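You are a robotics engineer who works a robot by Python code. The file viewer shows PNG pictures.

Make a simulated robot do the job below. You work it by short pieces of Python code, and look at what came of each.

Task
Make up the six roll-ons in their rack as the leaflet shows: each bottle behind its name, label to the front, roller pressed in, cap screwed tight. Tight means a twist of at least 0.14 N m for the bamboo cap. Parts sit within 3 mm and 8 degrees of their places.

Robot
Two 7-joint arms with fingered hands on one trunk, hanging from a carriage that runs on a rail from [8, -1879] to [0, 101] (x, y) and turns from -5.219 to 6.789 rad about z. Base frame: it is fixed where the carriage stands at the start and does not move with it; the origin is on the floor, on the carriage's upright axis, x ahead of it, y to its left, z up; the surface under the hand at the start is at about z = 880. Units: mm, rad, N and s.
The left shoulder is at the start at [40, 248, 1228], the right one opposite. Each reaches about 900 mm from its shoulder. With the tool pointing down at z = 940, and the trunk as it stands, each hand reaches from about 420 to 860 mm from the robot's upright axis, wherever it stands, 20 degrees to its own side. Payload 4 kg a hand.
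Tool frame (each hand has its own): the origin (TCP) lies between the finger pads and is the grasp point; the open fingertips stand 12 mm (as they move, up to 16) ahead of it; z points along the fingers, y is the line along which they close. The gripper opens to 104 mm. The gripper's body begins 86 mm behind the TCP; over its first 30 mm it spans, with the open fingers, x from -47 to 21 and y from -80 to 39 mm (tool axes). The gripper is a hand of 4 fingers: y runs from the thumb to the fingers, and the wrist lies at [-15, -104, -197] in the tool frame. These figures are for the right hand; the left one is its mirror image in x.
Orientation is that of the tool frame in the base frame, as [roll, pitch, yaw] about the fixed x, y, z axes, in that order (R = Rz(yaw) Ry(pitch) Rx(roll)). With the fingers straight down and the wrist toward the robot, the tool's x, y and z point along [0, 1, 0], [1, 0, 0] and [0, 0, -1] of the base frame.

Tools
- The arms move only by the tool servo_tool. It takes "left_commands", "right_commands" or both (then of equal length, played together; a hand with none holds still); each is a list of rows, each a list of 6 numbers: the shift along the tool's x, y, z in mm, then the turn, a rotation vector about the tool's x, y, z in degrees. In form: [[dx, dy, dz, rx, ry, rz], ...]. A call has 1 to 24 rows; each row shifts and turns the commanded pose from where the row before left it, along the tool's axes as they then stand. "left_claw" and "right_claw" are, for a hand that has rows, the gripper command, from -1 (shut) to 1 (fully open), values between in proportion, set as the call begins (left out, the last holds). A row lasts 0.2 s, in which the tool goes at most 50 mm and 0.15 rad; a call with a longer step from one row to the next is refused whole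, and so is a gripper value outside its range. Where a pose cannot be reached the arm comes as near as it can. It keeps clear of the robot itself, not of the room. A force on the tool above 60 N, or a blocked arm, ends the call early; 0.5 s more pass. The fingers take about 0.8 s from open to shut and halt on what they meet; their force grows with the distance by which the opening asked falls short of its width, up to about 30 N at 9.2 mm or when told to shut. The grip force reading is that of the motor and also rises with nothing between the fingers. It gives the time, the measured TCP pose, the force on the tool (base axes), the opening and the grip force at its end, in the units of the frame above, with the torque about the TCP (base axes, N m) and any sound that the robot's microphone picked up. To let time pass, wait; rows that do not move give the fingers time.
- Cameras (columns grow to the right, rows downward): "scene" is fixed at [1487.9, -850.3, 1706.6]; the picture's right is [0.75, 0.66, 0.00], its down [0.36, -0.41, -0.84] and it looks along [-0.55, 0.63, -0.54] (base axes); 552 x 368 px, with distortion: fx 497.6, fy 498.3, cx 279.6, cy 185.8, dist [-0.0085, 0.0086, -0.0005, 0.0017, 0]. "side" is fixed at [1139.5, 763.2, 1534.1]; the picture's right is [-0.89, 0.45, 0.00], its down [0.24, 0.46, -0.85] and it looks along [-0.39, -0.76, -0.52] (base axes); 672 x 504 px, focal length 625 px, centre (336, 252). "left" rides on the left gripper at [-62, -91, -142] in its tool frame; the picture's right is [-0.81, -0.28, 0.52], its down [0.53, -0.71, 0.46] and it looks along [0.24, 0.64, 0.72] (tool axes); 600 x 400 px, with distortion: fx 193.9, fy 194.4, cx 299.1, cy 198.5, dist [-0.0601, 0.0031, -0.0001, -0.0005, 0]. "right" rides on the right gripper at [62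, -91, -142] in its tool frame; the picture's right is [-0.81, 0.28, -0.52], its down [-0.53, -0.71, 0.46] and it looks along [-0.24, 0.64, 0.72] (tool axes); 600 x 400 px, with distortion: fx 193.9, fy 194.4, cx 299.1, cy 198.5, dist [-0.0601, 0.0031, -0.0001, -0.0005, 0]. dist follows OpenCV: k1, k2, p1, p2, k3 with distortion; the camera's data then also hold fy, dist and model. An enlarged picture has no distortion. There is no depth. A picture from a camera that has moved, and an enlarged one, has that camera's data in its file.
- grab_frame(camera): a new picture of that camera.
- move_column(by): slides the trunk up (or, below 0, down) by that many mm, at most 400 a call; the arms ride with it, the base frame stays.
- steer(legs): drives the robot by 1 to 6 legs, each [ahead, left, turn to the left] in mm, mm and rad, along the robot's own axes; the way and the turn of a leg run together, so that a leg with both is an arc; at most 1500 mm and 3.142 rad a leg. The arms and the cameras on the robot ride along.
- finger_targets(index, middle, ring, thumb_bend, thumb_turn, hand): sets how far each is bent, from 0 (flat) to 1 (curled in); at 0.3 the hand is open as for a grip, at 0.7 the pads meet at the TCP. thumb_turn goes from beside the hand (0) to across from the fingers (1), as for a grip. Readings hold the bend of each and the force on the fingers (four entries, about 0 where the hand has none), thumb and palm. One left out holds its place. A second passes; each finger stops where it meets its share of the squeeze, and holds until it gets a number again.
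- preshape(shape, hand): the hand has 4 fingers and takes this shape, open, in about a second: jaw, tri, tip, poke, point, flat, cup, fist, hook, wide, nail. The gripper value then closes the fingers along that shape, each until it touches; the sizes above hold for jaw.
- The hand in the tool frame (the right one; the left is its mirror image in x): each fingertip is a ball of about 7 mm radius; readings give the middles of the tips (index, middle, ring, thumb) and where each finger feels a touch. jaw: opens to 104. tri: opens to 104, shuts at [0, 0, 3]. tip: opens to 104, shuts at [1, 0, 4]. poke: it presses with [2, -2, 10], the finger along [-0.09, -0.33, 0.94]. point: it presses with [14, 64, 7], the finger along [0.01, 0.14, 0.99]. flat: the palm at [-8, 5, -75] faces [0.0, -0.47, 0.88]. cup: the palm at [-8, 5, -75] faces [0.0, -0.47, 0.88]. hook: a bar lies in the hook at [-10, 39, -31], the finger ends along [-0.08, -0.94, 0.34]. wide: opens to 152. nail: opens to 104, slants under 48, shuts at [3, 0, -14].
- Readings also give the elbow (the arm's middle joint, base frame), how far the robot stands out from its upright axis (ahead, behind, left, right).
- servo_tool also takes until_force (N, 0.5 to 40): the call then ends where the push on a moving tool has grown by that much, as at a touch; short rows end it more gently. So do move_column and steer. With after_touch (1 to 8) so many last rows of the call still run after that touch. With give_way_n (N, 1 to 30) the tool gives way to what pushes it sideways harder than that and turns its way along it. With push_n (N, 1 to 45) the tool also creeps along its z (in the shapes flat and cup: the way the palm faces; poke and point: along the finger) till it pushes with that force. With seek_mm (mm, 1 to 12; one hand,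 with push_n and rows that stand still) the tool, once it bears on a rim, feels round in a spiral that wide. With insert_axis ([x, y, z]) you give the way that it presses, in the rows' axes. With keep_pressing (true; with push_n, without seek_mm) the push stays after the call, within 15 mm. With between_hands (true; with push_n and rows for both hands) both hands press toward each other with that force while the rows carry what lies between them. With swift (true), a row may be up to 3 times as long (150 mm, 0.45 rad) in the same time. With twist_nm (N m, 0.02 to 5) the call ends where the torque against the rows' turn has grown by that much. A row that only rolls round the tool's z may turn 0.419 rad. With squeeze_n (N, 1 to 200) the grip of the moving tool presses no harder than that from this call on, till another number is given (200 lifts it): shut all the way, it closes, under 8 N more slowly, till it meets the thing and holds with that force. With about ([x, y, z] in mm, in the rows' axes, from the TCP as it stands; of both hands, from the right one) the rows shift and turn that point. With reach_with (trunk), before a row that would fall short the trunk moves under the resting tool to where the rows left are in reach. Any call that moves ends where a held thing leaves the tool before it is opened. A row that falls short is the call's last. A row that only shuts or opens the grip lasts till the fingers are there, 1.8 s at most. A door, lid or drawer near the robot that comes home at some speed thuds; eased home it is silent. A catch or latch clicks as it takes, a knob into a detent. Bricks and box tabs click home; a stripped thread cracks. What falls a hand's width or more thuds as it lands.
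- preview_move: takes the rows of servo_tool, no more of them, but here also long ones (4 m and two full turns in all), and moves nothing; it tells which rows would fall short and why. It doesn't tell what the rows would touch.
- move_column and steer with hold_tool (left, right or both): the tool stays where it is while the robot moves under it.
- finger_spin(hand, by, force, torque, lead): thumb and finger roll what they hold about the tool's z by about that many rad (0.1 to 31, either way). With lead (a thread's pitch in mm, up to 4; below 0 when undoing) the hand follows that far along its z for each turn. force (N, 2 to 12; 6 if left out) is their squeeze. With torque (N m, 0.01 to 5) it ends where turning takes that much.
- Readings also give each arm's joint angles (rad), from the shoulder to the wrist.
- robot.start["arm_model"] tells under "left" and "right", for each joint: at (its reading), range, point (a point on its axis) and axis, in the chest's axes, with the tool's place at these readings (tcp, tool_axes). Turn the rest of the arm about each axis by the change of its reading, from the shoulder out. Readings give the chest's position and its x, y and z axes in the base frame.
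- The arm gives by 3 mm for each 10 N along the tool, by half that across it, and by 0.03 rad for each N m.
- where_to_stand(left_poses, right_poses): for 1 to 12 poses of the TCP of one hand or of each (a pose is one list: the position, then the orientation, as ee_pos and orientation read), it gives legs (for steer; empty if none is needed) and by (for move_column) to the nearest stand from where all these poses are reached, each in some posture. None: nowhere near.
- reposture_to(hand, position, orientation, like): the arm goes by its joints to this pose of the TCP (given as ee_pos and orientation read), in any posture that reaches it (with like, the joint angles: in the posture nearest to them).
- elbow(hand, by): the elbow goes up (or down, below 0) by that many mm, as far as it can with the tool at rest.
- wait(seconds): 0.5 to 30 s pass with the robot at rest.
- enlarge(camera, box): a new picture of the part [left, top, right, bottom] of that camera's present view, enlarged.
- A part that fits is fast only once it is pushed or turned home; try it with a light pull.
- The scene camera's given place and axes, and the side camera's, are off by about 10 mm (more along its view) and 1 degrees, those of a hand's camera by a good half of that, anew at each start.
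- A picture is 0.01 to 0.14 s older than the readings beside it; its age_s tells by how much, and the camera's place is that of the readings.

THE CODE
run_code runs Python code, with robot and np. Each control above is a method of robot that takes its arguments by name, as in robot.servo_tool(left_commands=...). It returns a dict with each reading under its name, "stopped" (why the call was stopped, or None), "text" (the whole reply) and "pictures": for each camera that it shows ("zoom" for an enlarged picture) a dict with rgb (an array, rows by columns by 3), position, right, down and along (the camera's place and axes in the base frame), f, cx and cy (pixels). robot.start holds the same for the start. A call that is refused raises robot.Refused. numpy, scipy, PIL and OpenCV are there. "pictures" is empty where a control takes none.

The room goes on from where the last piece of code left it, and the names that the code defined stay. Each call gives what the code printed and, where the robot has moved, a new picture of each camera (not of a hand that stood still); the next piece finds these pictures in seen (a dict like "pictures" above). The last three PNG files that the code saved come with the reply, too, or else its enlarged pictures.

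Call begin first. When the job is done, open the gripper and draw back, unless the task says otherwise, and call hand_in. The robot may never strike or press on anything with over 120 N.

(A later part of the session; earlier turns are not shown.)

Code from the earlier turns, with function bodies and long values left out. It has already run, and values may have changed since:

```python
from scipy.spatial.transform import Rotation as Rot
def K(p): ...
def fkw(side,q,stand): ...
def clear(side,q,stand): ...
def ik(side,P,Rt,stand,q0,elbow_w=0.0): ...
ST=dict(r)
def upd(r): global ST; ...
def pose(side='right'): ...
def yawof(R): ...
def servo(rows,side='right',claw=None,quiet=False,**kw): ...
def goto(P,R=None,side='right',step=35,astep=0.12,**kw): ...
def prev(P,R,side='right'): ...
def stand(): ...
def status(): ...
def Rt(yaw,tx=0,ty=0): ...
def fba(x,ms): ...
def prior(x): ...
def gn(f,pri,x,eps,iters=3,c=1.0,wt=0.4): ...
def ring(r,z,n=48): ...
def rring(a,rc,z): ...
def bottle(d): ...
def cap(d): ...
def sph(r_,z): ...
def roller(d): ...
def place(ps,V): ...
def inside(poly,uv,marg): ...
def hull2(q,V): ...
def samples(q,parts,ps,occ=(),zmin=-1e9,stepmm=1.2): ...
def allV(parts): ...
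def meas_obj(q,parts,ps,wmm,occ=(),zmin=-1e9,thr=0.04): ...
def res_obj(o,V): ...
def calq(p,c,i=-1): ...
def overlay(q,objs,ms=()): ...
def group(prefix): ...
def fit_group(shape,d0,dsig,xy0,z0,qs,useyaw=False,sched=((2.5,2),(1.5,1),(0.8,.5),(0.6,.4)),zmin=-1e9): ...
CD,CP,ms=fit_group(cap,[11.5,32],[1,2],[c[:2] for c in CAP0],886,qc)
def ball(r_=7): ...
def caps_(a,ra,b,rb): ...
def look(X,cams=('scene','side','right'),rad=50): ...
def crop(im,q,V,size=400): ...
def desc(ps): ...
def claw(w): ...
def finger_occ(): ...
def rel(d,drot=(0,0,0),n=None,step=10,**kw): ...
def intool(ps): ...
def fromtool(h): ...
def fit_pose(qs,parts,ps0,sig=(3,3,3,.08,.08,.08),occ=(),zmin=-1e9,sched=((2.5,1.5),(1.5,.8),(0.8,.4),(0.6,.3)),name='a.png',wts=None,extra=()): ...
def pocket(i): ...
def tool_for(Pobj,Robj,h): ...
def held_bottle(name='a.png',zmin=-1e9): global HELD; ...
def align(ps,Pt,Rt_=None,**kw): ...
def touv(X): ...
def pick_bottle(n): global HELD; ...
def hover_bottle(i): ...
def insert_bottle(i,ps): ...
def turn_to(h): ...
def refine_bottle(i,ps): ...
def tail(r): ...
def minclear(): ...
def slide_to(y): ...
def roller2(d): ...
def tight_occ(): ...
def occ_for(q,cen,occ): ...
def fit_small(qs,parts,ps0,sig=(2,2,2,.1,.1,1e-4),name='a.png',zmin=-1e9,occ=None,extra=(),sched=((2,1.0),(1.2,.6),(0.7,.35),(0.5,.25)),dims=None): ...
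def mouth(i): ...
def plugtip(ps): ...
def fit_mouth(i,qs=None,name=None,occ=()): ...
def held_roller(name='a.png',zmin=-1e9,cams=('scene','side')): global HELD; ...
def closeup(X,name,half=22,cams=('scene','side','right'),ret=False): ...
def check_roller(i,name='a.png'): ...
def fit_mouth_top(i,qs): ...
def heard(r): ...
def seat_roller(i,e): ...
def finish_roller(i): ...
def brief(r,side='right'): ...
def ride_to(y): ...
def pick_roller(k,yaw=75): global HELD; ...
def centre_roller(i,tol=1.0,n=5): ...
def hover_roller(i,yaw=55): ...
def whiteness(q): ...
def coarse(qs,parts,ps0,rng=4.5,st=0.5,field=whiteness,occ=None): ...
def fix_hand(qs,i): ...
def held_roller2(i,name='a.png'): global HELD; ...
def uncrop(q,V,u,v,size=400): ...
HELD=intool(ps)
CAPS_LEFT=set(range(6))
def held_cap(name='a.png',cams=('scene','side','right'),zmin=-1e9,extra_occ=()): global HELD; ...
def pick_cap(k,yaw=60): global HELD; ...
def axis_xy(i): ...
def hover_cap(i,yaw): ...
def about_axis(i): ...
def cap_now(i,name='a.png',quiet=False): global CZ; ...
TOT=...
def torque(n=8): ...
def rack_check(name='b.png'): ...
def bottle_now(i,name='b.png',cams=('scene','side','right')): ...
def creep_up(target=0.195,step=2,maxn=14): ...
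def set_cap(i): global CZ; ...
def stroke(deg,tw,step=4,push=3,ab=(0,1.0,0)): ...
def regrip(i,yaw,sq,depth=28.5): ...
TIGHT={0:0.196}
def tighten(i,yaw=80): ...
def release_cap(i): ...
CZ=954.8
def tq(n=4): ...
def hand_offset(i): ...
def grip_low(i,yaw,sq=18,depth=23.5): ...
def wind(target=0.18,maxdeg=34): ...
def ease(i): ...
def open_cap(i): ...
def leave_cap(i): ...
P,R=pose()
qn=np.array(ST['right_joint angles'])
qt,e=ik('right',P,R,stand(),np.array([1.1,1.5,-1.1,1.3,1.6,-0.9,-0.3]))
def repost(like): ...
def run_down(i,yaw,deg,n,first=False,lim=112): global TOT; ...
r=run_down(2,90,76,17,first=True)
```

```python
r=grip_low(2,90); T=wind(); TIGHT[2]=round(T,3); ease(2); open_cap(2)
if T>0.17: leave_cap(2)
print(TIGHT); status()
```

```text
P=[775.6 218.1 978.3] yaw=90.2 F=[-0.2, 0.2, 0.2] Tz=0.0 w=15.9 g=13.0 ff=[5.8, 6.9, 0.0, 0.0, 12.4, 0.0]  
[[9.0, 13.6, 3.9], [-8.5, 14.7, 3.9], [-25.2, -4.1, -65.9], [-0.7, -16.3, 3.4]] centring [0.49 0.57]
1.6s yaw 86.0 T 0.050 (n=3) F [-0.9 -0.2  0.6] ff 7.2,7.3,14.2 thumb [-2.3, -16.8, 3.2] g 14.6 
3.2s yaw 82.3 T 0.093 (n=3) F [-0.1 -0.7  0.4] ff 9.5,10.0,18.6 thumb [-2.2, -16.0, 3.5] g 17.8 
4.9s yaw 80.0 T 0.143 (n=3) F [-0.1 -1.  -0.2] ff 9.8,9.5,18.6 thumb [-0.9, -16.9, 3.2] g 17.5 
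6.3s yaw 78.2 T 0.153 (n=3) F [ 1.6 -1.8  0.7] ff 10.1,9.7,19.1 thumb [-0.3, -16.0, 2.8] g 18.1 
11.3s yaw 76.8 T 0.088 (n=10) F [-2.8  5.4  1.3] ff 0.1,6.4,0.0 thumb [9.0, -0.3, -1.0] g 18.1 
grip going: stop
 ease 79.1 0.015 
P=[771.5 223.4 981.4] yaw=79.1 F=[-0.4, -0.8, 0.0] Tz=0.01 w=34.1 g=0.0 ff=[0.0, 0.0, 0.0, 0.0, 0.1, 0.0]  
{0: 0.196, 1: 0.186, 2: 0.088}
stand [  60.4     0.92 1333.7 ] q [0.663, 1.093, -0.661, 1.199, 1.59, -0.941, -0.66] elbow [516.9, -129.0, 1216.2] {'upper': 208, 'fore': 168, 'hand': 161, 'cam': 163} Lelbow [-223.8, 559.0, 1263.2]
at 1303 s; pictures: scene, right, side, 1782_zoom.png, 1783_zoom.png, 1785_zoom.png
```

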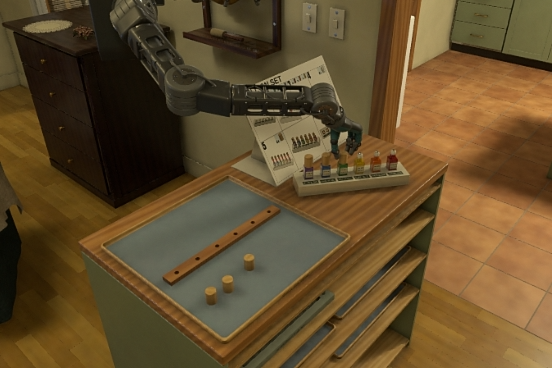

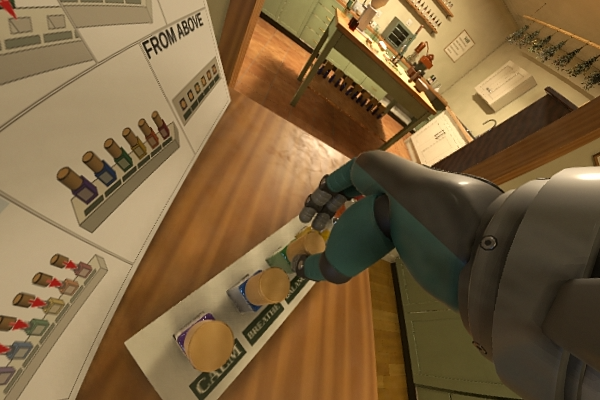

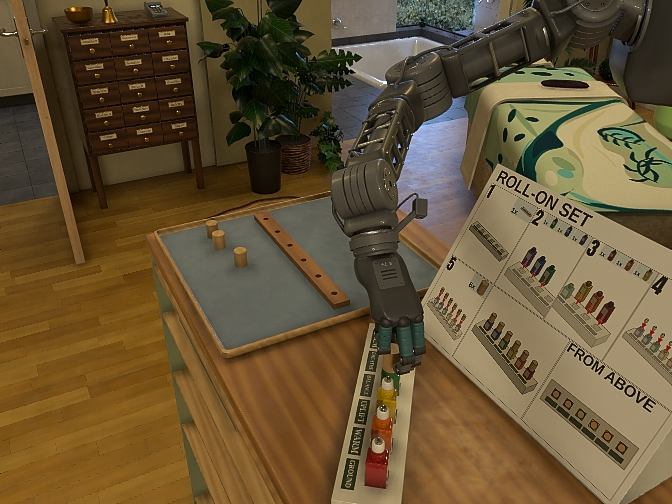

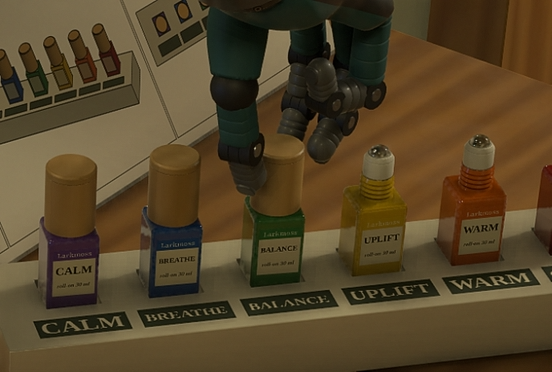

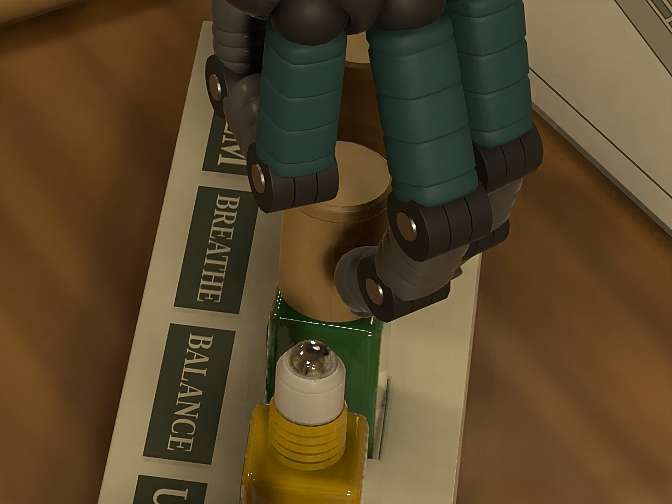

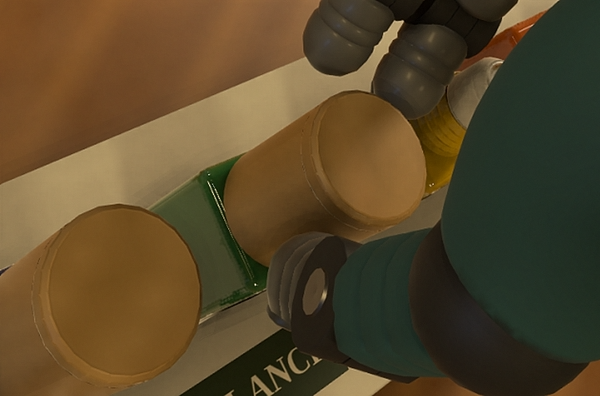

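```python
status()
```

```text
stand [  60.4     0.92 1333.7 ] q [0.663, 1.093, -0.661, 1.199, 1.59, -0.941, -0.66] elbow [516.9, -129.0, 1216.2] {'upper': 208, 'fore': 168, 'hand': 161, 'cam': 163} Lelbow [-223.8, 559.0, 1263.2]
at 1303 s; pictures: none, as the robot has not moved
```

```python
print(ST['right_fingertips'],ST['right_finger forces'],pose()[0])
ps,qs=cap_now(2,name='a.png')
pb,dy=bottle_now(2)
closeup(np.r_[axis_xy(2)[:2],965],'c.png',half=45);
```

```text
[[8.2, 23.4, 3.8], [-8.0, 23.5, 3.9], [-25.0, -7.4, -55.3], [-0.5, -25.3, 3.5]] [0.0, 0.0, 0.0, 0.0, 0.1, 0.0] [771.5 223.4 981.4]
cap pos=[775.5  219.07 954.66] tilt(x,y deg)=[0.07 0.12] yaw=-0.0 rel [  0.23   0.29 -12.38] {'scene': (48, 0.11), 'side': (25, 0.08), 'right': (38, 0.06), 'handoff': [-0.3, 0.3, 0.1]}
bottle 2 pos=[775.48 218.21 894.03] tilt(x,y deg)=[0.09 0.05] yaw=-36.6 off pocket [-0.56  0.31] yaw off 1.1 {'scene': (107, 0.04), 'side': (15, 0.22), 'handoff': [0.0, -0.0, 0.0]}
at 1303 s; pictures: a.png, b.png, c.png
```

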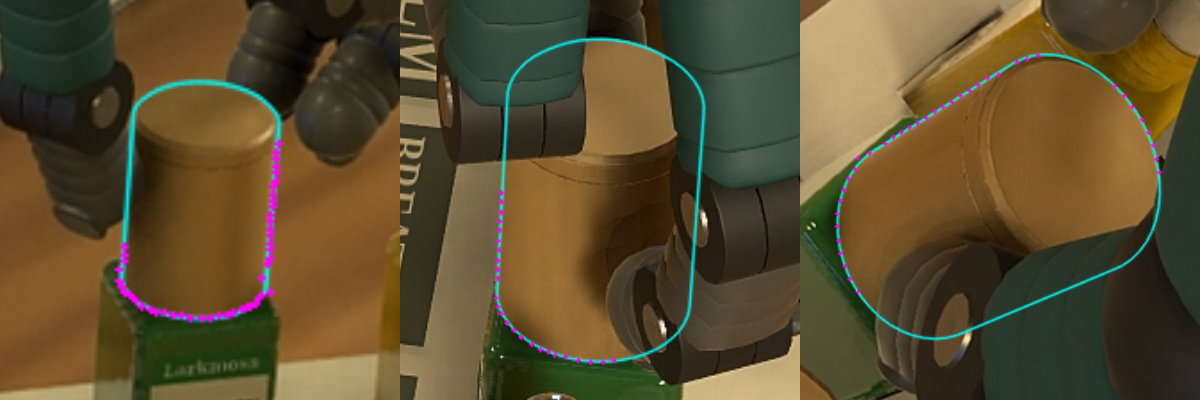

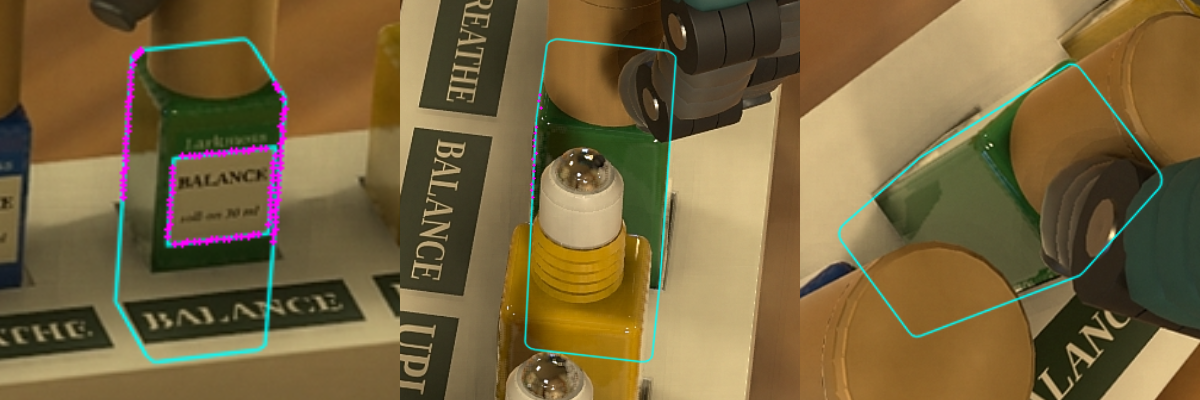

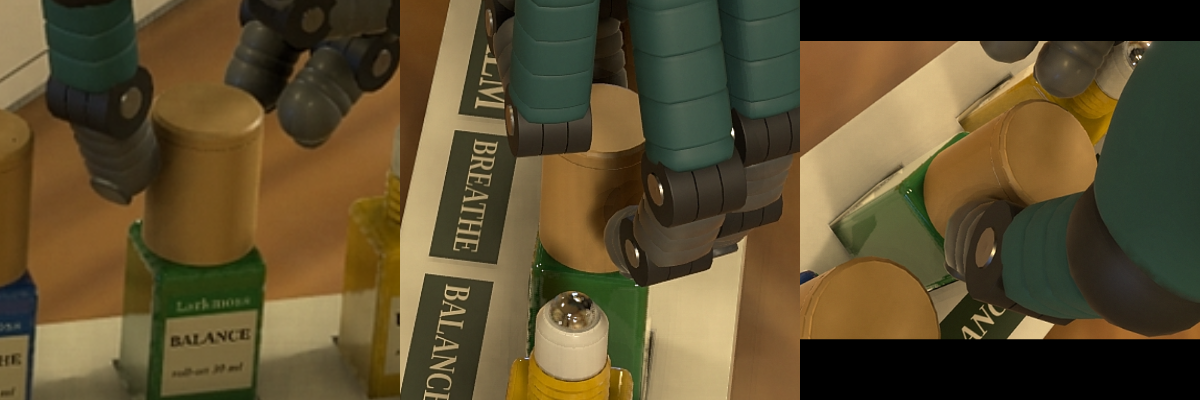

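```python
def grip_low(i,yaw,sq=18,depth=23.5,bx=0.8):
    M=axis_xy(i); R1=Rt(yaw); want=lambda R: R[:,1]*1.0+R[:,0]*bx; T=np.r_[M[:2],CZ+depth]-want(R1)
    r=servo([[0]*6]*2,claw=claw(32),quiet=True)
    P,R=pose(); r=goto(np.r_[T[:2],max(P[2],T[2]+4)],R1,astep=0.14,quiet=True); assert not r['stopped']
    if P[2]>T[2]+22: r=goto(T+[0,0,22],R1,step=8,quiet=True)
    for k in range(4):
        d,R=hand_offset(i); e=d-want(R)
        if np.linalg.norm(e[:2])<0.8: break
        r=rel([e[0]*.6,e[1]*.6,0],n=1,quiet=True)
    r=rel([0,0,T[2]-pose()[0][2]],step=3,until_force=2.5,quiet=True); assert not r['stopped'] and max(r['right_finger forces'])<1.5
    T0,F0,_=tq(6); print('no-load T',round(T0,3),F0.round(1))
    r=servo([[0]*6]*2,claw=-1,squeeze_n=sq,quiet=True)
    for k in range(8):
        if r['right_grasp_force']>sq-1.5: break
        r=servo([[0]*6]*2,quiet=True)
    print(r['right_fingertips'],r['right_finger forces'],r['right_ft_force'],'centring (tool)',(R.T@e)[:2].round(1)); return r
def rep(t0,T,F,snd=''):
    ff=ST['right_finger forces']; tip=ST['right_fingertips']
    print(f"{ST['time_s']-t0:.1f}s yaw {yawof(pose()[1]):.1f} T {T:.3f} F {np.round(F,1)} ff {ff[0]},{ff[1]},{ff[4]} idx {tip[0]} thumb {tip[3]} g {ST['right_grasp_force']}",snd or '')
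def grip_ok():
    ff=ST['right_finger forces']; tip=ST['right_fingertips']
    return not(min(ff[0],ff[1])<2 or ff[4]<8 or tip[3][1]>-10 or tip[3][2]<0)
def quick(tw=0.15,step=2,n=14):
    t0=ST['time_s']
    r=servo([[0,0,0,0,0,step]]*n,about=[0,1.0,0],twist_nm=tw,quiet=True); s0=heard(r); print(r['stopped']); rep(t0,r['right_wrist_torque'][2],r['right_ft_force'],s0)
    Ts=[r['right_wrist_torque'][2]]
    for k in range(4):
        if not grip_ok(): print('grip going'); break
        r=servo([[0]*6],quiet=True); Ts.append(r['right_wrist_torque'][2]); rep(t0,Ts[-1],r['right_ft_force'],heard(r))
    print('mean T',round(np.mean(Ts),3)); return float(np.mean(Ts))
def ease2(i):
    r=servo([[0,0,0,0,0,-2.5]]*3,about=[0,1.0,0],quiet=True); T,F,snd=tq(1); print(' ease',round(yawof(pose()[1]),1),round(T,3),snd or '')
    if T>0.07: ease(i)
print(prev(np.r_[axis_xy(2)[:2],982],Rt(100)))
r=grip_low(2,100,sq=17)
T=quick(0.15)
ok=grip_ok()
if ok:
    ease2(2); open_cap(2)
print(ok,ST['right_fingertips'])
```

```text
every row is in reach
right fingertips at the last pose, as now bent (base frame): [[766.0, 235.0, 976.0], [782.0, 238.0, 976.0], [804.0, 212.0, 1035.0], [782.0, 189.0, 977.0]]
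None
no-load T -0.017 [-0.2  0.1  0.1]
[[9.2, 16.0, 4.0], [-9.0, 12.5, 3.5], [-25.2, -4.7, -65.6], [0.2, -17.1, 3.2]] [8.3, 7.7, 0.0, 0.0, 14.3, 0.0] [-0.3, 0.8, 0.4] centring (tool) [1.5 1.2]
stopped in row 11 (right hand): the torque grew by the amount asked; the commanded pose is now the measured one
3.4s yaw 79.5 T 0.160 F [ 0.3 -0.5 -0.2] ff 8.8,7.9,15.3 idx [8.5, 13.7, 3.9] thumb [-1.4, -16.7, 3.2] g 17.2 
3.9s yaw 79.6 T 0.200 F [-0.1 -0.7  0. ] ff 8.6,7.6,14.8 idx [8.5, 13.7, 3.9] thumb [0.8, -17.0, 3.4] g 17.2 
4.1s yaw 79.6 T 0.180 F [ 0.1 -0.3  0.4] ff 8.5,7.8,14.6 idx [8.5, 13.7, 3.9] thumb [0.8, -17.0, 3.4] g 16.8 
4.4s yaw 79.6 T 0.190 F [0.1 0.3 0.7] ff 8.6,7.7,14.8 idx [8.5, 13.7, 3.9] thumb [0.8, -17.0, 3.4] g 17.3 
4.7s yaw 79.6 T 0.160 F [-0.5 -0.5 -0.3] ff 9.0,7.7,14.9 idx [8.5, 13.7, 2.7] thumb [0.8, -17.0, 3.4] g 17.0 
mean T 0.178
 ease 87.2 0.01 
P=[775.6 216.9 978.4] yaw=87.2 F=[0.4, 0.4, 0.2] Tz=-0.01 w=32.6 g=0.0 ff=[0.1, 0.2, 0.1, 0.0, 0.0, 0.0]  
True [[7.8, 23.6, 3.2], [-9.0, 23.1, 3.9], [-24.6, -7.1, -56.4], [1.0, -24.2, 3.3]]
at 1319 s; pictures: scene, right, side, 1860_zoom.png, 1861_zoom.png, 1863_zoom.png
```

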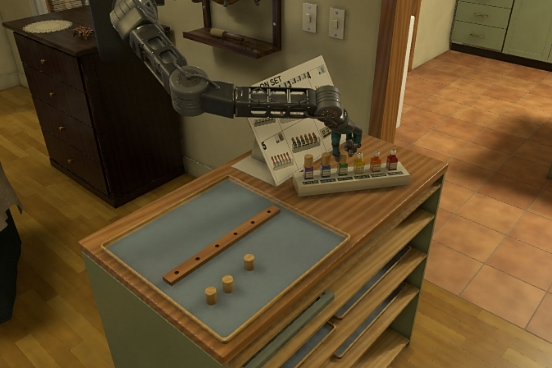

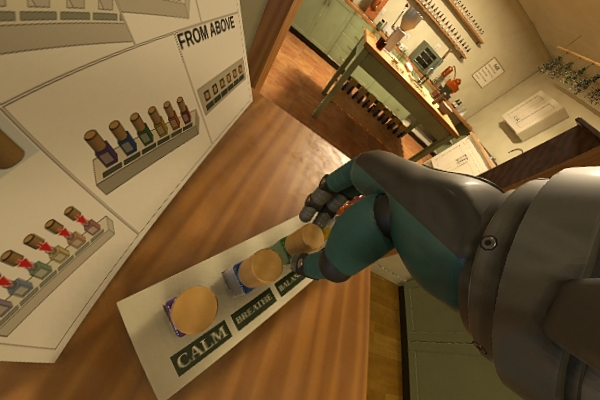

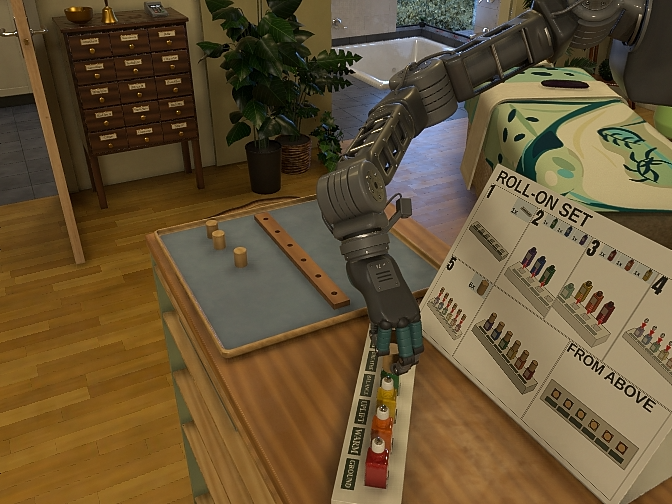

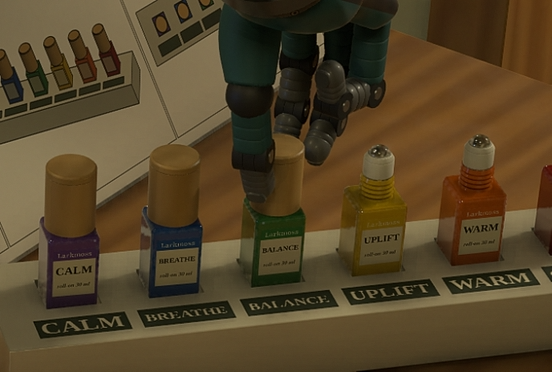

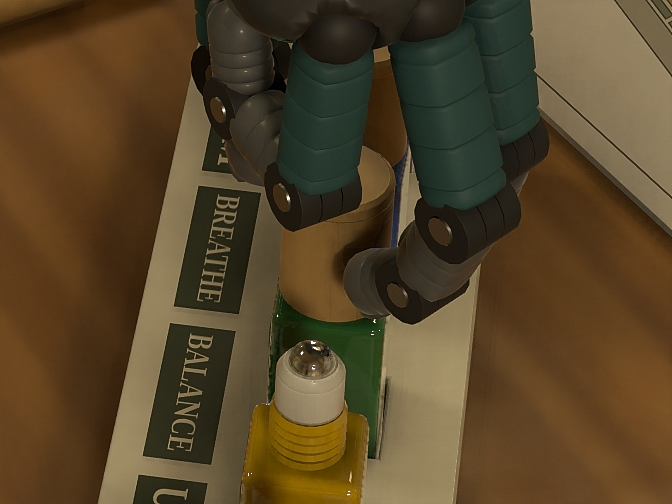

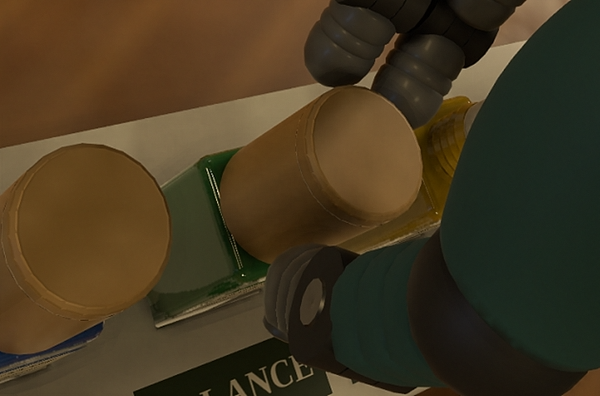

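```python
TIGHT[2]=0.178
leave_cap(2); rack_check(name=None); status()
print(CP,CAPS_LEFT)
```

```text
bottle 2 pos=[775.41 218.45 893.81] tilt(x,y deg)=[0.04 0.13] yaw=-39.6 off pocket [-0.41  0.11] yaw off -1.9 {'scene': (105, 0.03), 'side': (17, 0.33), 'right': (20, 0.43), 'handoff': [-0.3, 0.3, -0.0]}
cap pos=[775.59 218.98 954.77] tilt(x,y deg)=[0.11 0.04] yaw=-0.0 rel [  0.13   0.36 -12.22] {'scene': (94, 0.16), 'side': (88, 0.06), 'right': (61, 0.15), 'handoff': [-0.7, 0.8, 0.3]}
rack shift [-0.04 -0.09] turn deg 0.0 res 0.1 320
stand [  60.4     0.92 1333.7 ] q [0.74, 1.093, -0.599, 1.175, 1.613, -1.133, -0.794] elbow [522.1, -124.8, 1232.4] {'upper': 207, 'fore': 182, 'hand': 189, 'cam': 202} Lelbow [-223.8, 559.0, 1263.2]
[array([ 846.09, -368.97,  885.41,    0.  ,    0.  ,   -0.  ]), array([ 847.95, -319.9 ,  885.41,    0.  ,    0.  ,   -0.  ]), array([ 832.59, -236.03,  885.41,    0.  ,    0.  ,    0.  ]), array([ 845.35, -177.12,  885.41,    0.  ,    0.  ,    0.  ]), array([ 845.11, -113.13,  885.41,    0.  ,    0.  ,    0.  ]), array([844.85, -49.17, 885.41,   0.  ,   0.  ,  -0.  ])] {0, 1, 2}
at 1322 s; pictures: scene, right, side, b.png
```

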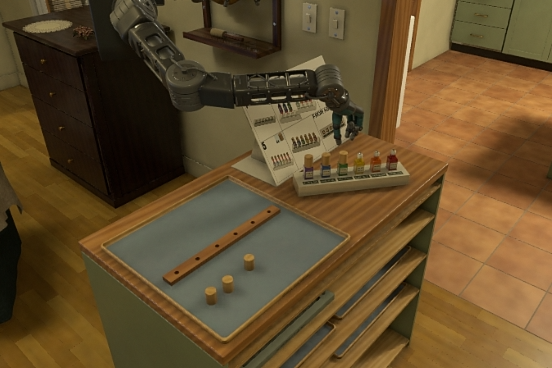

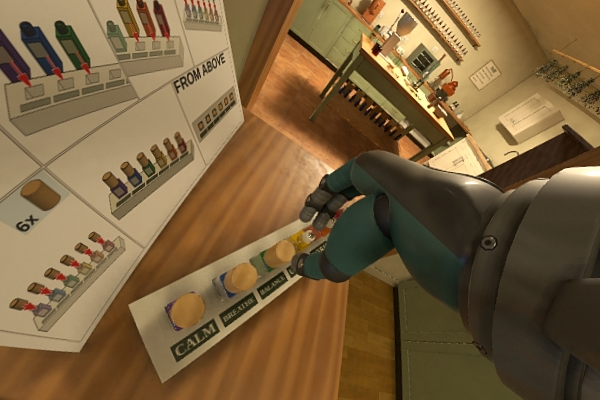

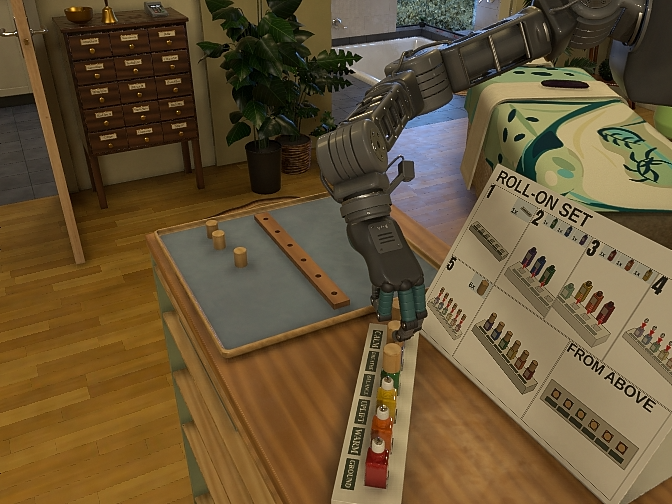

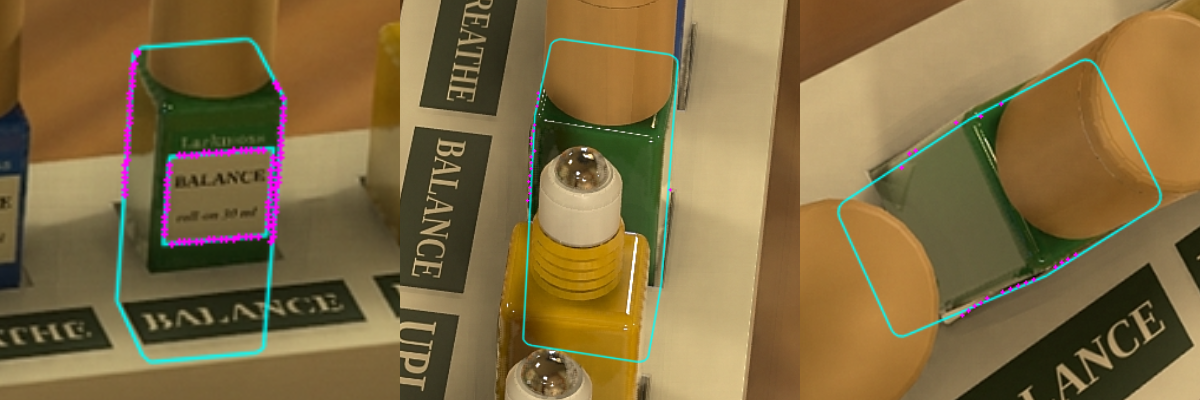

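```python
r=goto((800,100,1055),Rt(65)); status(); assert not r['stopped']
r=goto((820,0,1050),Rt(60)); status(); assert not r['stopped']
turn_to(0.8)
ride_to(-160); status(); print(pose()[0])
print(prev((CP[2][0],CP[2][1],975),Rt(60)))
```

```text
P=[ 799.7   99.8 1056.2] yaw=64.8 F=[-0.7, -0.4, 0.8] Tz=-0.02 w=32.6 g=0.1 ff=[0.0, 0.0, 0.0, 0.0, 0.0, 0.0]  
stand [  60.4     0.92 1333.7 ] q [0.36, 1.518, -0.524, 1.403, 1.845, -0.808, -0.492] elbow [501.1, -225.7, 1311.3] {'upper': 303, 'fore': 266, 'hand': 221, 'cam': 211} Lelbow [-223.8, 559.0, 1263.2]
P=[ 819.5   -1.7 1050.7] yaw=59.9 F=[-0.8, 0.4, 0.0] Tz=0.03 w=32.6 g=0.1 ff=[0.0, 0.0, 0.0, 0.1, 0.0, 0.0]  
stand [  60.4     0.92 1333.7 ] q [0.311, 1.749, -0.768, 1.349, 2.344, -0.654, -0.808] elbow [484.4, -244.2, 1377.1] {'upper': 331, 'fore': 320, 'hand': 246, 'cam': 249} Lelbow [-223.8, 559.0, 1263.2]
stand [  61.5    0.8 1336.4] q [0.459, 1.403, -0.522, 1.269, 1.789, -0.915, -0.595] elbow [470.4, -264.9, 1288.2] {'upper': 330, 'fore': 305, 'hand': 243, 'cam': 247} Lelbow [-162.7, 580.5, 1263.7]
P=[ 820.6 -219.8 1050. ] yaw=60.1 F=[0.5, 0.4, -1.5] Tz=0.01 w=32.6 g=0.1 ff=[0.1, 0.0, 0.0, 0.1, 0.0, 0.0]  
stand [-158.8    0.8 1336.5] q [0.457, 1.405, -0.522, 1.271, 1.789, -0.913, -0.595] elbow [474.3, -484.2, 1290.2] {'upper': 502, 'fore': 485, 'hand': 370, 'cam': 399} Lelbow [-162.9, 357.9, 1265.4]
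>> 
stand [-158.8    0.8 1336.5] q [0.457, 1.405, -0.522, 1.271, 1.789, -0.913, -0.595] elbow [474.3, -484.2, 1290.2] {'upper': 502, 'fore': 485, 'hand': 370, 'cam': 399} Lelbow [-162.9, 357.9, 1265.4]
[ 820.6 -219.8 1050. ]
every row is in reach
right fingertips at the last pose, as now bent (base frame): [[836.0, -212.0, 971.0], [851.0, -220.0, 971.0], [850.0, -254.0, 1031.0], [819.0, -257.0, 972.0]]
None
at 1329 s; pictures: scene, right, left, side
```

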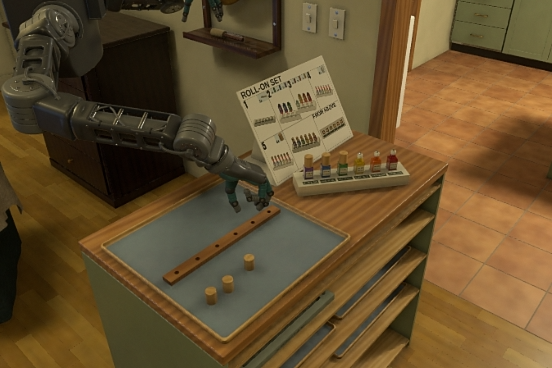

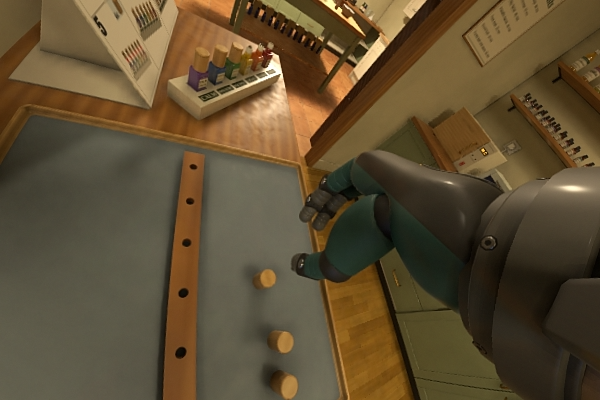

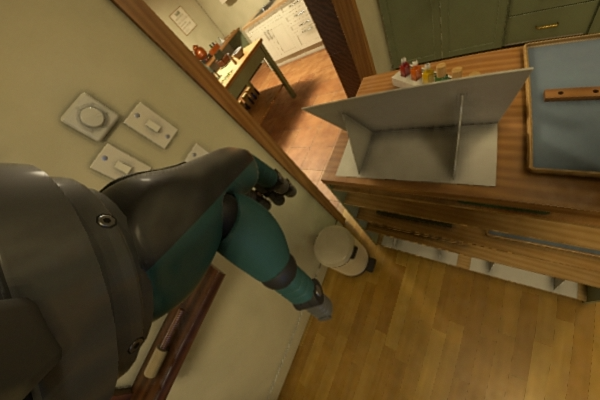

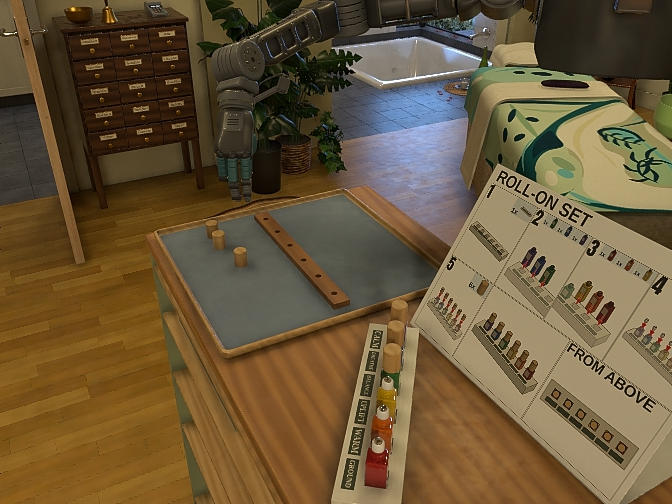

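```python
r=goto((790,-220,1170),Rt(45)); status()
P,R=pose(); qt,e=ik('right',P,R,stand(),np.array([1.2,1.6,-1.3,1.3,1.6,-0.9,-0.3])); print(qt.round(2),e)
if np.abs(qt-np.array(ST['right_joint angles'])).max()<1.3: repost([1.2,1.6,-1.3,1.3,1.6,-0.9,-0.3])
r=goto((CP[2][0],CP[2][1],1040),Rt(60)); status()
print(prev((CP[2][0],CP[2][1],914),Rt(60)))
```

```text
P=[ 788.8 -218.8 1169.3] yaw=44.9 F=[0.5, 0.2, 0.0] Tz=0.01 w=32.6 g=0.1 ff=[0.1, 0.0, 0.1, 0.0, 0.1, 0.0]  
stand [-159.3    0.8 1336.4] q [0.445, 1.712, -0.485, 1.587, 1.716, -0.89, -0.037] elbow [449.8, -519.8, 1377.5] {'upper': 506, 'fore': 487, 'hand': 391, 'cam': 393} Lelbow [-164.2, 357.4, 1267.8]
[ 1.28  1.63 -1.21  1.58  1.6  -0.99 -0.03] 0.0007346406684180073
P=[ 788.1 -217.6 1166.4] yaw=44.9 F=[-0.7, -0.3, -1.3] Tz=0.01 w=32.6 g=0.1 ff=[0.0, 0.1, 0.1, 0.0, 0.0, 0.1]  
stand [-160.3    0.8 1328.5] q [0.894, 1.646, -0.845, 1.585, 1.628, -0.981, -0.028] elbow [450.6, -521.1, 1346.8] {'upper': 504, 'fore': 486, 'hand': 390, 'cam': 392} Lelbow [-161.7, 358.9, 1258.9]
P=[ 833.2 -238.8 1041. ] yaw=59.7 F=[0.3, 0.2, 0.3] Tz=-0.01 w=32.6 g=0.1 ff=[0.0, 0.1, 0.0, 0.0, 0.0, 0.0]  
stand [-160.4    0.8 1328.5] q [0.78, 1.447, -0.925, 1.192, 1.95, -0.866, -0.702] elbow [477.3, -482.3, 1297.5] {'upper': 501, 'fore': 504, 'hand': 391, 'cam': 420} Lelbow [-160.4, 357.5, 1260.5]
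every row is in reach
right fingertips at the last pose, as now bent (base frame): [[837.0, -210.0, 912.0], [852.0, -219.0, 912.0], [851.0, -253.0, 972.0], [821.0, -255.0, 913.0]]
None
at 1334 s; pictures: scene, right, side
```

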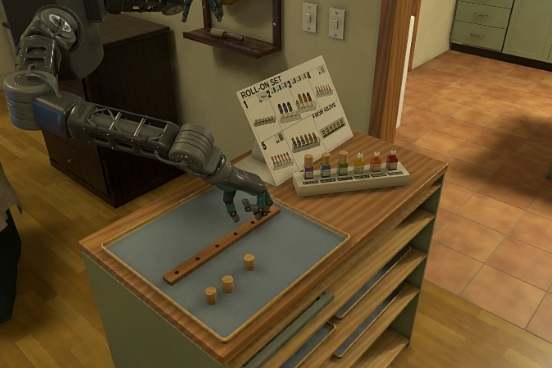

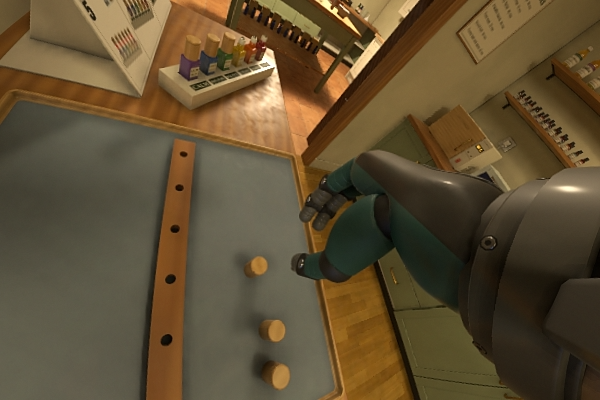

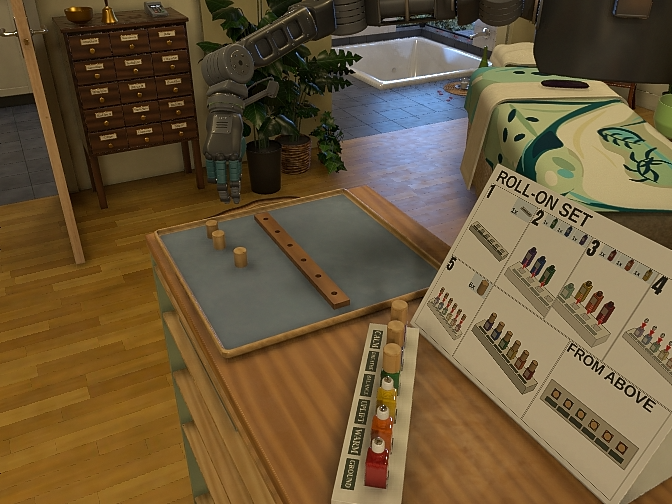

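```python
ps=pick_cap(2,yaw=60); status(); print(HELD)
```

```text
stand [-160.3    0.8 1328.5] q [0.7, 1.363, -0.937, 1.107, 1.993, -0.787, -0.798] elbow [483.0, -468.4, 1271.0] {'upper': 496, 'fore': 485, 'hand': 369, 'cam': 402} Lelbow [-160.4, 357.5, 1260.5]
P=[ 833.  -233.6  937.6] yaw=60.2 F=[0.0, 0.8, 0.0] Tz=-0.03 w=33.8 g=0.1 ff=[0.1, 0.0, 0.1, 0.0, 0.0, 0.1]  
offset [ -0.79  -2.81 -52.18] {'right': (54, 0.09), 'handoff': [-0.0, -0.0, 0.0]}
offset [ -1.94   0.2  -50.89] {'right': (58, 0.1), 'handoff': [-0.0, -0.0, -0.0]}
offset [  2.25  -1.15 -51.49] {'right': (53, 0.07), 'handoff': [0.0, -0.0, -0.0]}
P=[ 832.6 -235.8  914.4] yaw=60.2 F=[-1.2, -0.6, -0.3] Tz=0.0 w=33.8 g=0.0 ff=[0.1, 0.0, 0.0, 0.0, 0.0, 0.1]  
P=[ 832.6 -235.6  914.7] yaw=60.2 F=[-0.7, 0.0, -0.7] Tz=-0.02 w=17.6 g=6.7 ff=[2.3, 3.8, 0.0, 0.0, 5.7, 0.1]  
[[8.7, 16.1, 4.1], [-8.1, 15.7, 3.7], [-24.0, -7.0, -63.0], [0.1, -17.0, 3.2]]
P=[ 832.4 -239.1  965. ] yaw=60.2 F=[0.1, 1.2, 0.4] Tz=0.0 w=17.7 g=6.2 ff=[2.3, 4.3, 0.1, 0.0, 5.9, 0.0]  
pos=[ 832.33 -236.14  935.97] tilt(x,y deg)=[ 1.26 -0.69] yaw=0.0 {'scene': (48, 0.07), 'side': (39, 0.11), 'right': (26, 0.11), 'handoff': [0.6, -0.5, 0.2]}
   in tool [ 1.68  2.69 29.  ] tilt [-1.73 -0.3 ]
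stand [-159.7    0.8 1327.8] q [0.771, 1.442, -0.922, 1.199, 1.934, -0.864, -0.698] elbow [478.2, -485.9, 1293.3] {'upper': 500, 'fore': 499, 'hand': 385, 'cam': 415} Lelbow [-160.4, 357.5, 1260.5]
(array([ 1.68,  2.69, 29.  ]), array([[-0.87,  0.5 , -0.03],
       [ 0.5 ,  0.87, -0.01],
       [ 0.02, -0.02, -1.  ]]))
at 1345 s; pictures: scene, right, side, c.png
```

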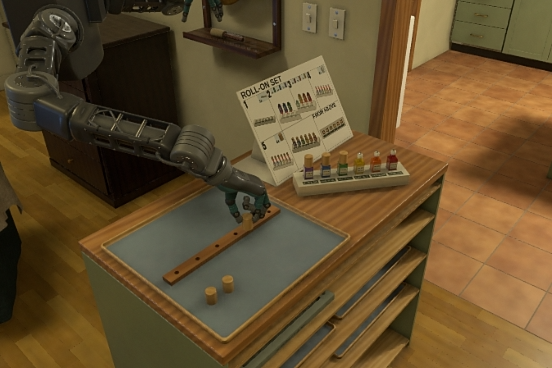

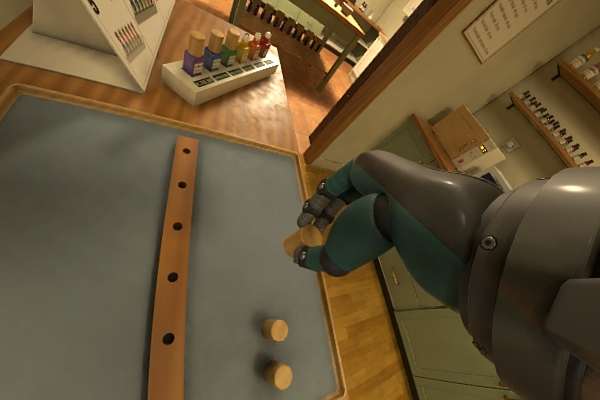

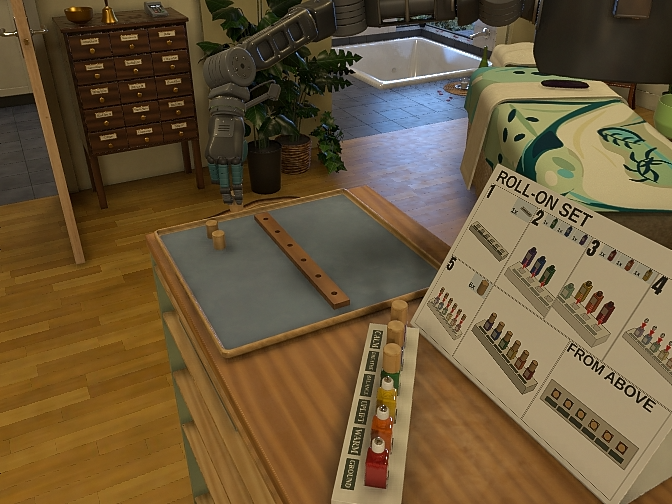

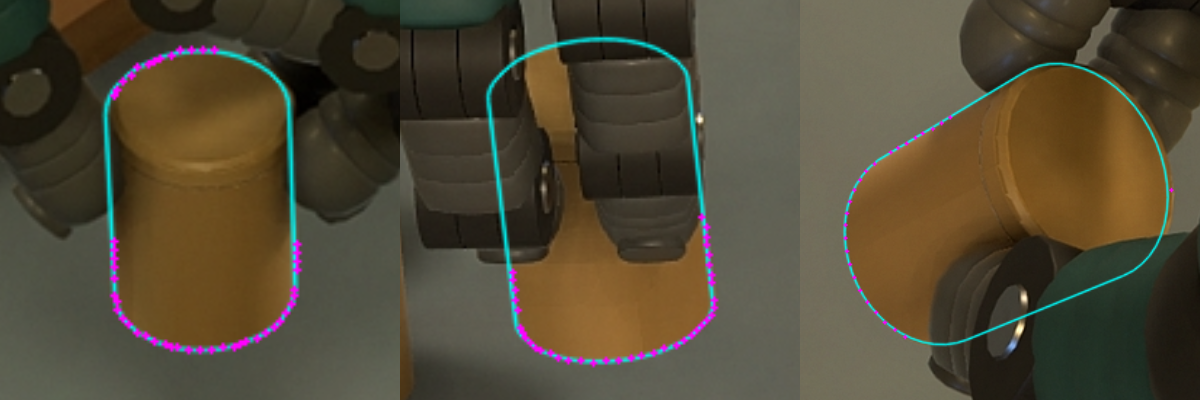

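```python
r=rel([0,0,15],n=1,quiet=True)
ride_to(60)
r=goto((825,110,1050),Rt(62)); status(); assert not r['stopped']
turn_to(1.05); slide_to(60); status()
M=axis_xy(3)
for yaw in (100,90,80,14):
    q,e=ik('right',np.r_[M[:2],980],Rt(yaw),stand(),np.array(ST['right_joint angles'])); print(yaw,q.round(2),round(e,3),clear('right',q,stand()))
print(prev(np.r_[M[:2],985],Rt(90)))
```

```text
P=[ 831.7  -16.9 1048.3] yaw=60.2 F=[0.5, 0.0, 1.0] Tz=-0.02 w=17.6 g=6.2 ff=[2.3, 4.6, 0.1, 0.1, 6.1, 0.0]  
stand [  60.     0.8 1328. ] q [0.787, 1.454, -0.909, 1.21, 1.922, -0.892, -0.681] elbow [479.0, -265.2, 1295.0] {'upper': 330, 'fore': 318, 'hand': 259, 'cam': 264} Lelbow [-159.6, 577.9, 1257.3]
>> 
P=[ 823.9  108.9 1051.5] yaw=61.8 F=[-0.3, 0.4, -0.7] Tz=0.0 w=17.3 g=6.6 ff=[1.4, 4.6, 0.0, 0.0, 5.7, 0.0]  
stand [  60.3    0.8 1328. ] q [0.942, 1.203, -0.908, 1.196, 1.6, -0.958, -0.436] elbow [505.9, -200.9, 1260.8] {'upper': 279, 'fore': 245, 'hand': 239, 'cam': 224} Lelbow [-160.6, 580.9, 1260.9]
stand [  59.7     1.05 1328.  ] q [0.646, 1.712, -1.002, 1.382, 2.107, -0.667, -0.571] elbow [517.3, -188.5, 1354.0] {'upper': 288, 'fore': 271, 'hand': 240, 'cam': 226} Lelbow [-282.7, 524.5, 1260.2]
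stand [  59.7     1.05 1328.  ] q [0.646, 1.712, -1.002, 1.382, 2.107, -0.667, -0.571] elbow [517.3, -188.5, 1354.0] {'upper': 288, 'fore': 271, 'hand': 240, 'cam': 226} Lelbow [-282.7, 524.5, 1260.2]
100 [ 0.99  1.08 -1.02  0.75  2.   -1.14 -1.27] 0.005 {'upper': 147, 'fore': 148, 'hand': 190, 'cam': 221}
90 [ 0.92  1.16 -1.02  0.92  1.97 -0.98 -1.04] 0.003 {'upper': 166, 'fore': 163, 'hand': 190, 'cam': 206}
80 [ 0.88  1.23 -1.04  1.05  1.89 -0.85 -0.78] 0.002 {'upper': 183, 'fore': 172, 'hand': 190, 'cam': 193}
14 [-1.    2.3   0.09  1.4   1.29 -0.46  1.63] 0.01 {'upper': 255, 'fore': 195, 'hand': 190, 'cam': 171}
every row is in reach
right fingertips at the last pose, as now bent (base frame): [[798.0, 275.0, 981.0], [815.0, 276.0, 981.0], [834.0, 256.0, 1051.0], [807.0, 243.0, 982.0]]
None
at 1352 s; pictures: scene, right, left, side
```

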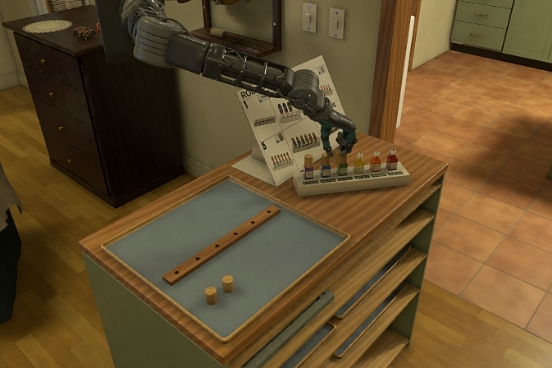

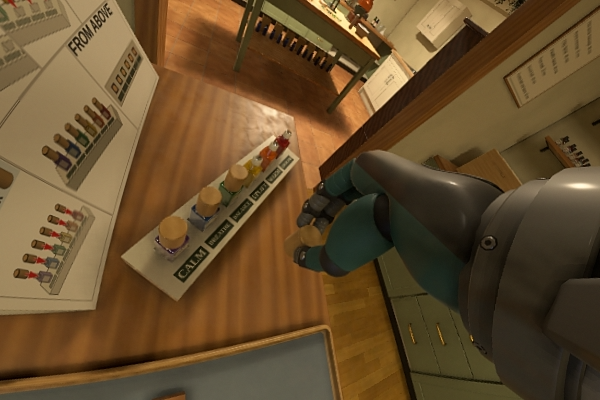

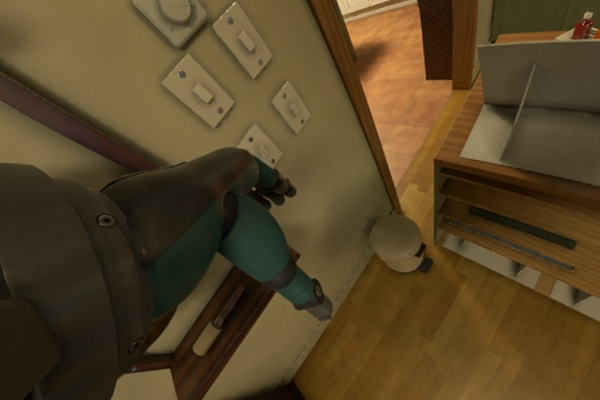

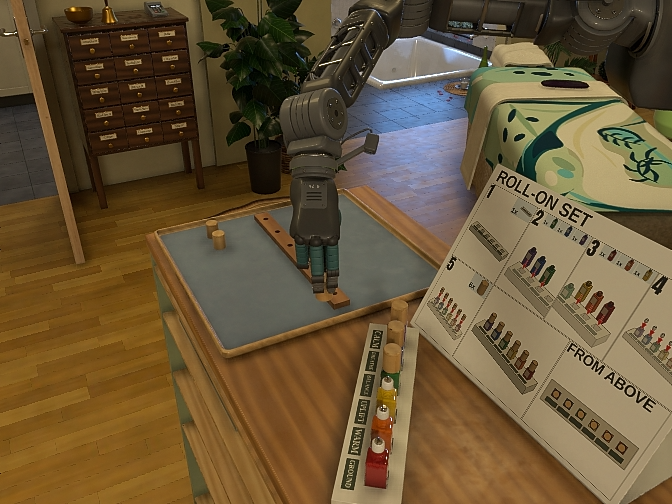

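```python
ps=held_cap(name=None)
ps=hover_cap(3,90); brief(ST) if False else None
print(ST['right_fingertips'],ST['right_finger forces'])
closeup(np.r_[axis_xy(3)[:2],985],'c.png',half=45);
```

```text
pos=[ 824.55  111.48 1022.42] tilt(x,y deg)=[-0.17  0.46] yaw=2.0 {'scene': (39, 0.13), 'side': (30, 0.05), 'right': (12, 0.17), 'handoff': [0.1, -0.3, -0.1]}
   in tool [ 0.25  2.73 28.69] tilt [0.42 0.42]
P=[ 808.7  257.3 1036.1] yaw=90.1 F=[0.2, 0.2, -0.5] Tz=0.0 w=16.3 g=6.3 ff=[2.2, 4.3, 0.1, 0.1, 5.9, 0.0]  
stand [  59.7     1.05 1328.  ] q [0.899, 1.19, -0.834, 0.99, 1.829, -1.107, -0.939] elbow [552.6, -66.6, 1254.8] {'upper': 176, 'fore': 176, 'hand': 217, 'cam': 235} Lelbow [-282.7, 524.5, 1260.2]
pos=[808.28 259.89 988.  ] tilt(x,y deg)=[ 0.23 -0.47] yaw=29.9 {'scene': (34, 0.21), 'side': (39, 0.04), 'right': (26, 0.04), 'handoff': [0.1, 0.3, 0.2]}
   in tool [-0.09  2.25 29.41] tilt [-0.4 -0.2]
err [ -0.83  -0.45 -21.11]
pos=[807.35 258.95 987.61] tilt(x,y deg)=[ 0.15 -0.69] yaw=29.9 {'scene': (35, 0.14), 'side': (40, 0.05), 'right': (24, 0.04), 'handoff': [-0.5, 0.3, 0.0]}
   in tool [-1.36  2.71 29.11] tilt [-0.32 -0.42]
err [  0.1    0.49 -20.72]
[[8.4, 15.1, 3.5], [-8.7, 15.8, 4.7], [-25.9, -3.8, -66.1], [0.2, -17.3, 3.9]] [1.9, 4.4, 0.0, 0.0, 5.8, 0.0]
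at 1355 s; pictures: scene, right, side, a.png, c.png
```

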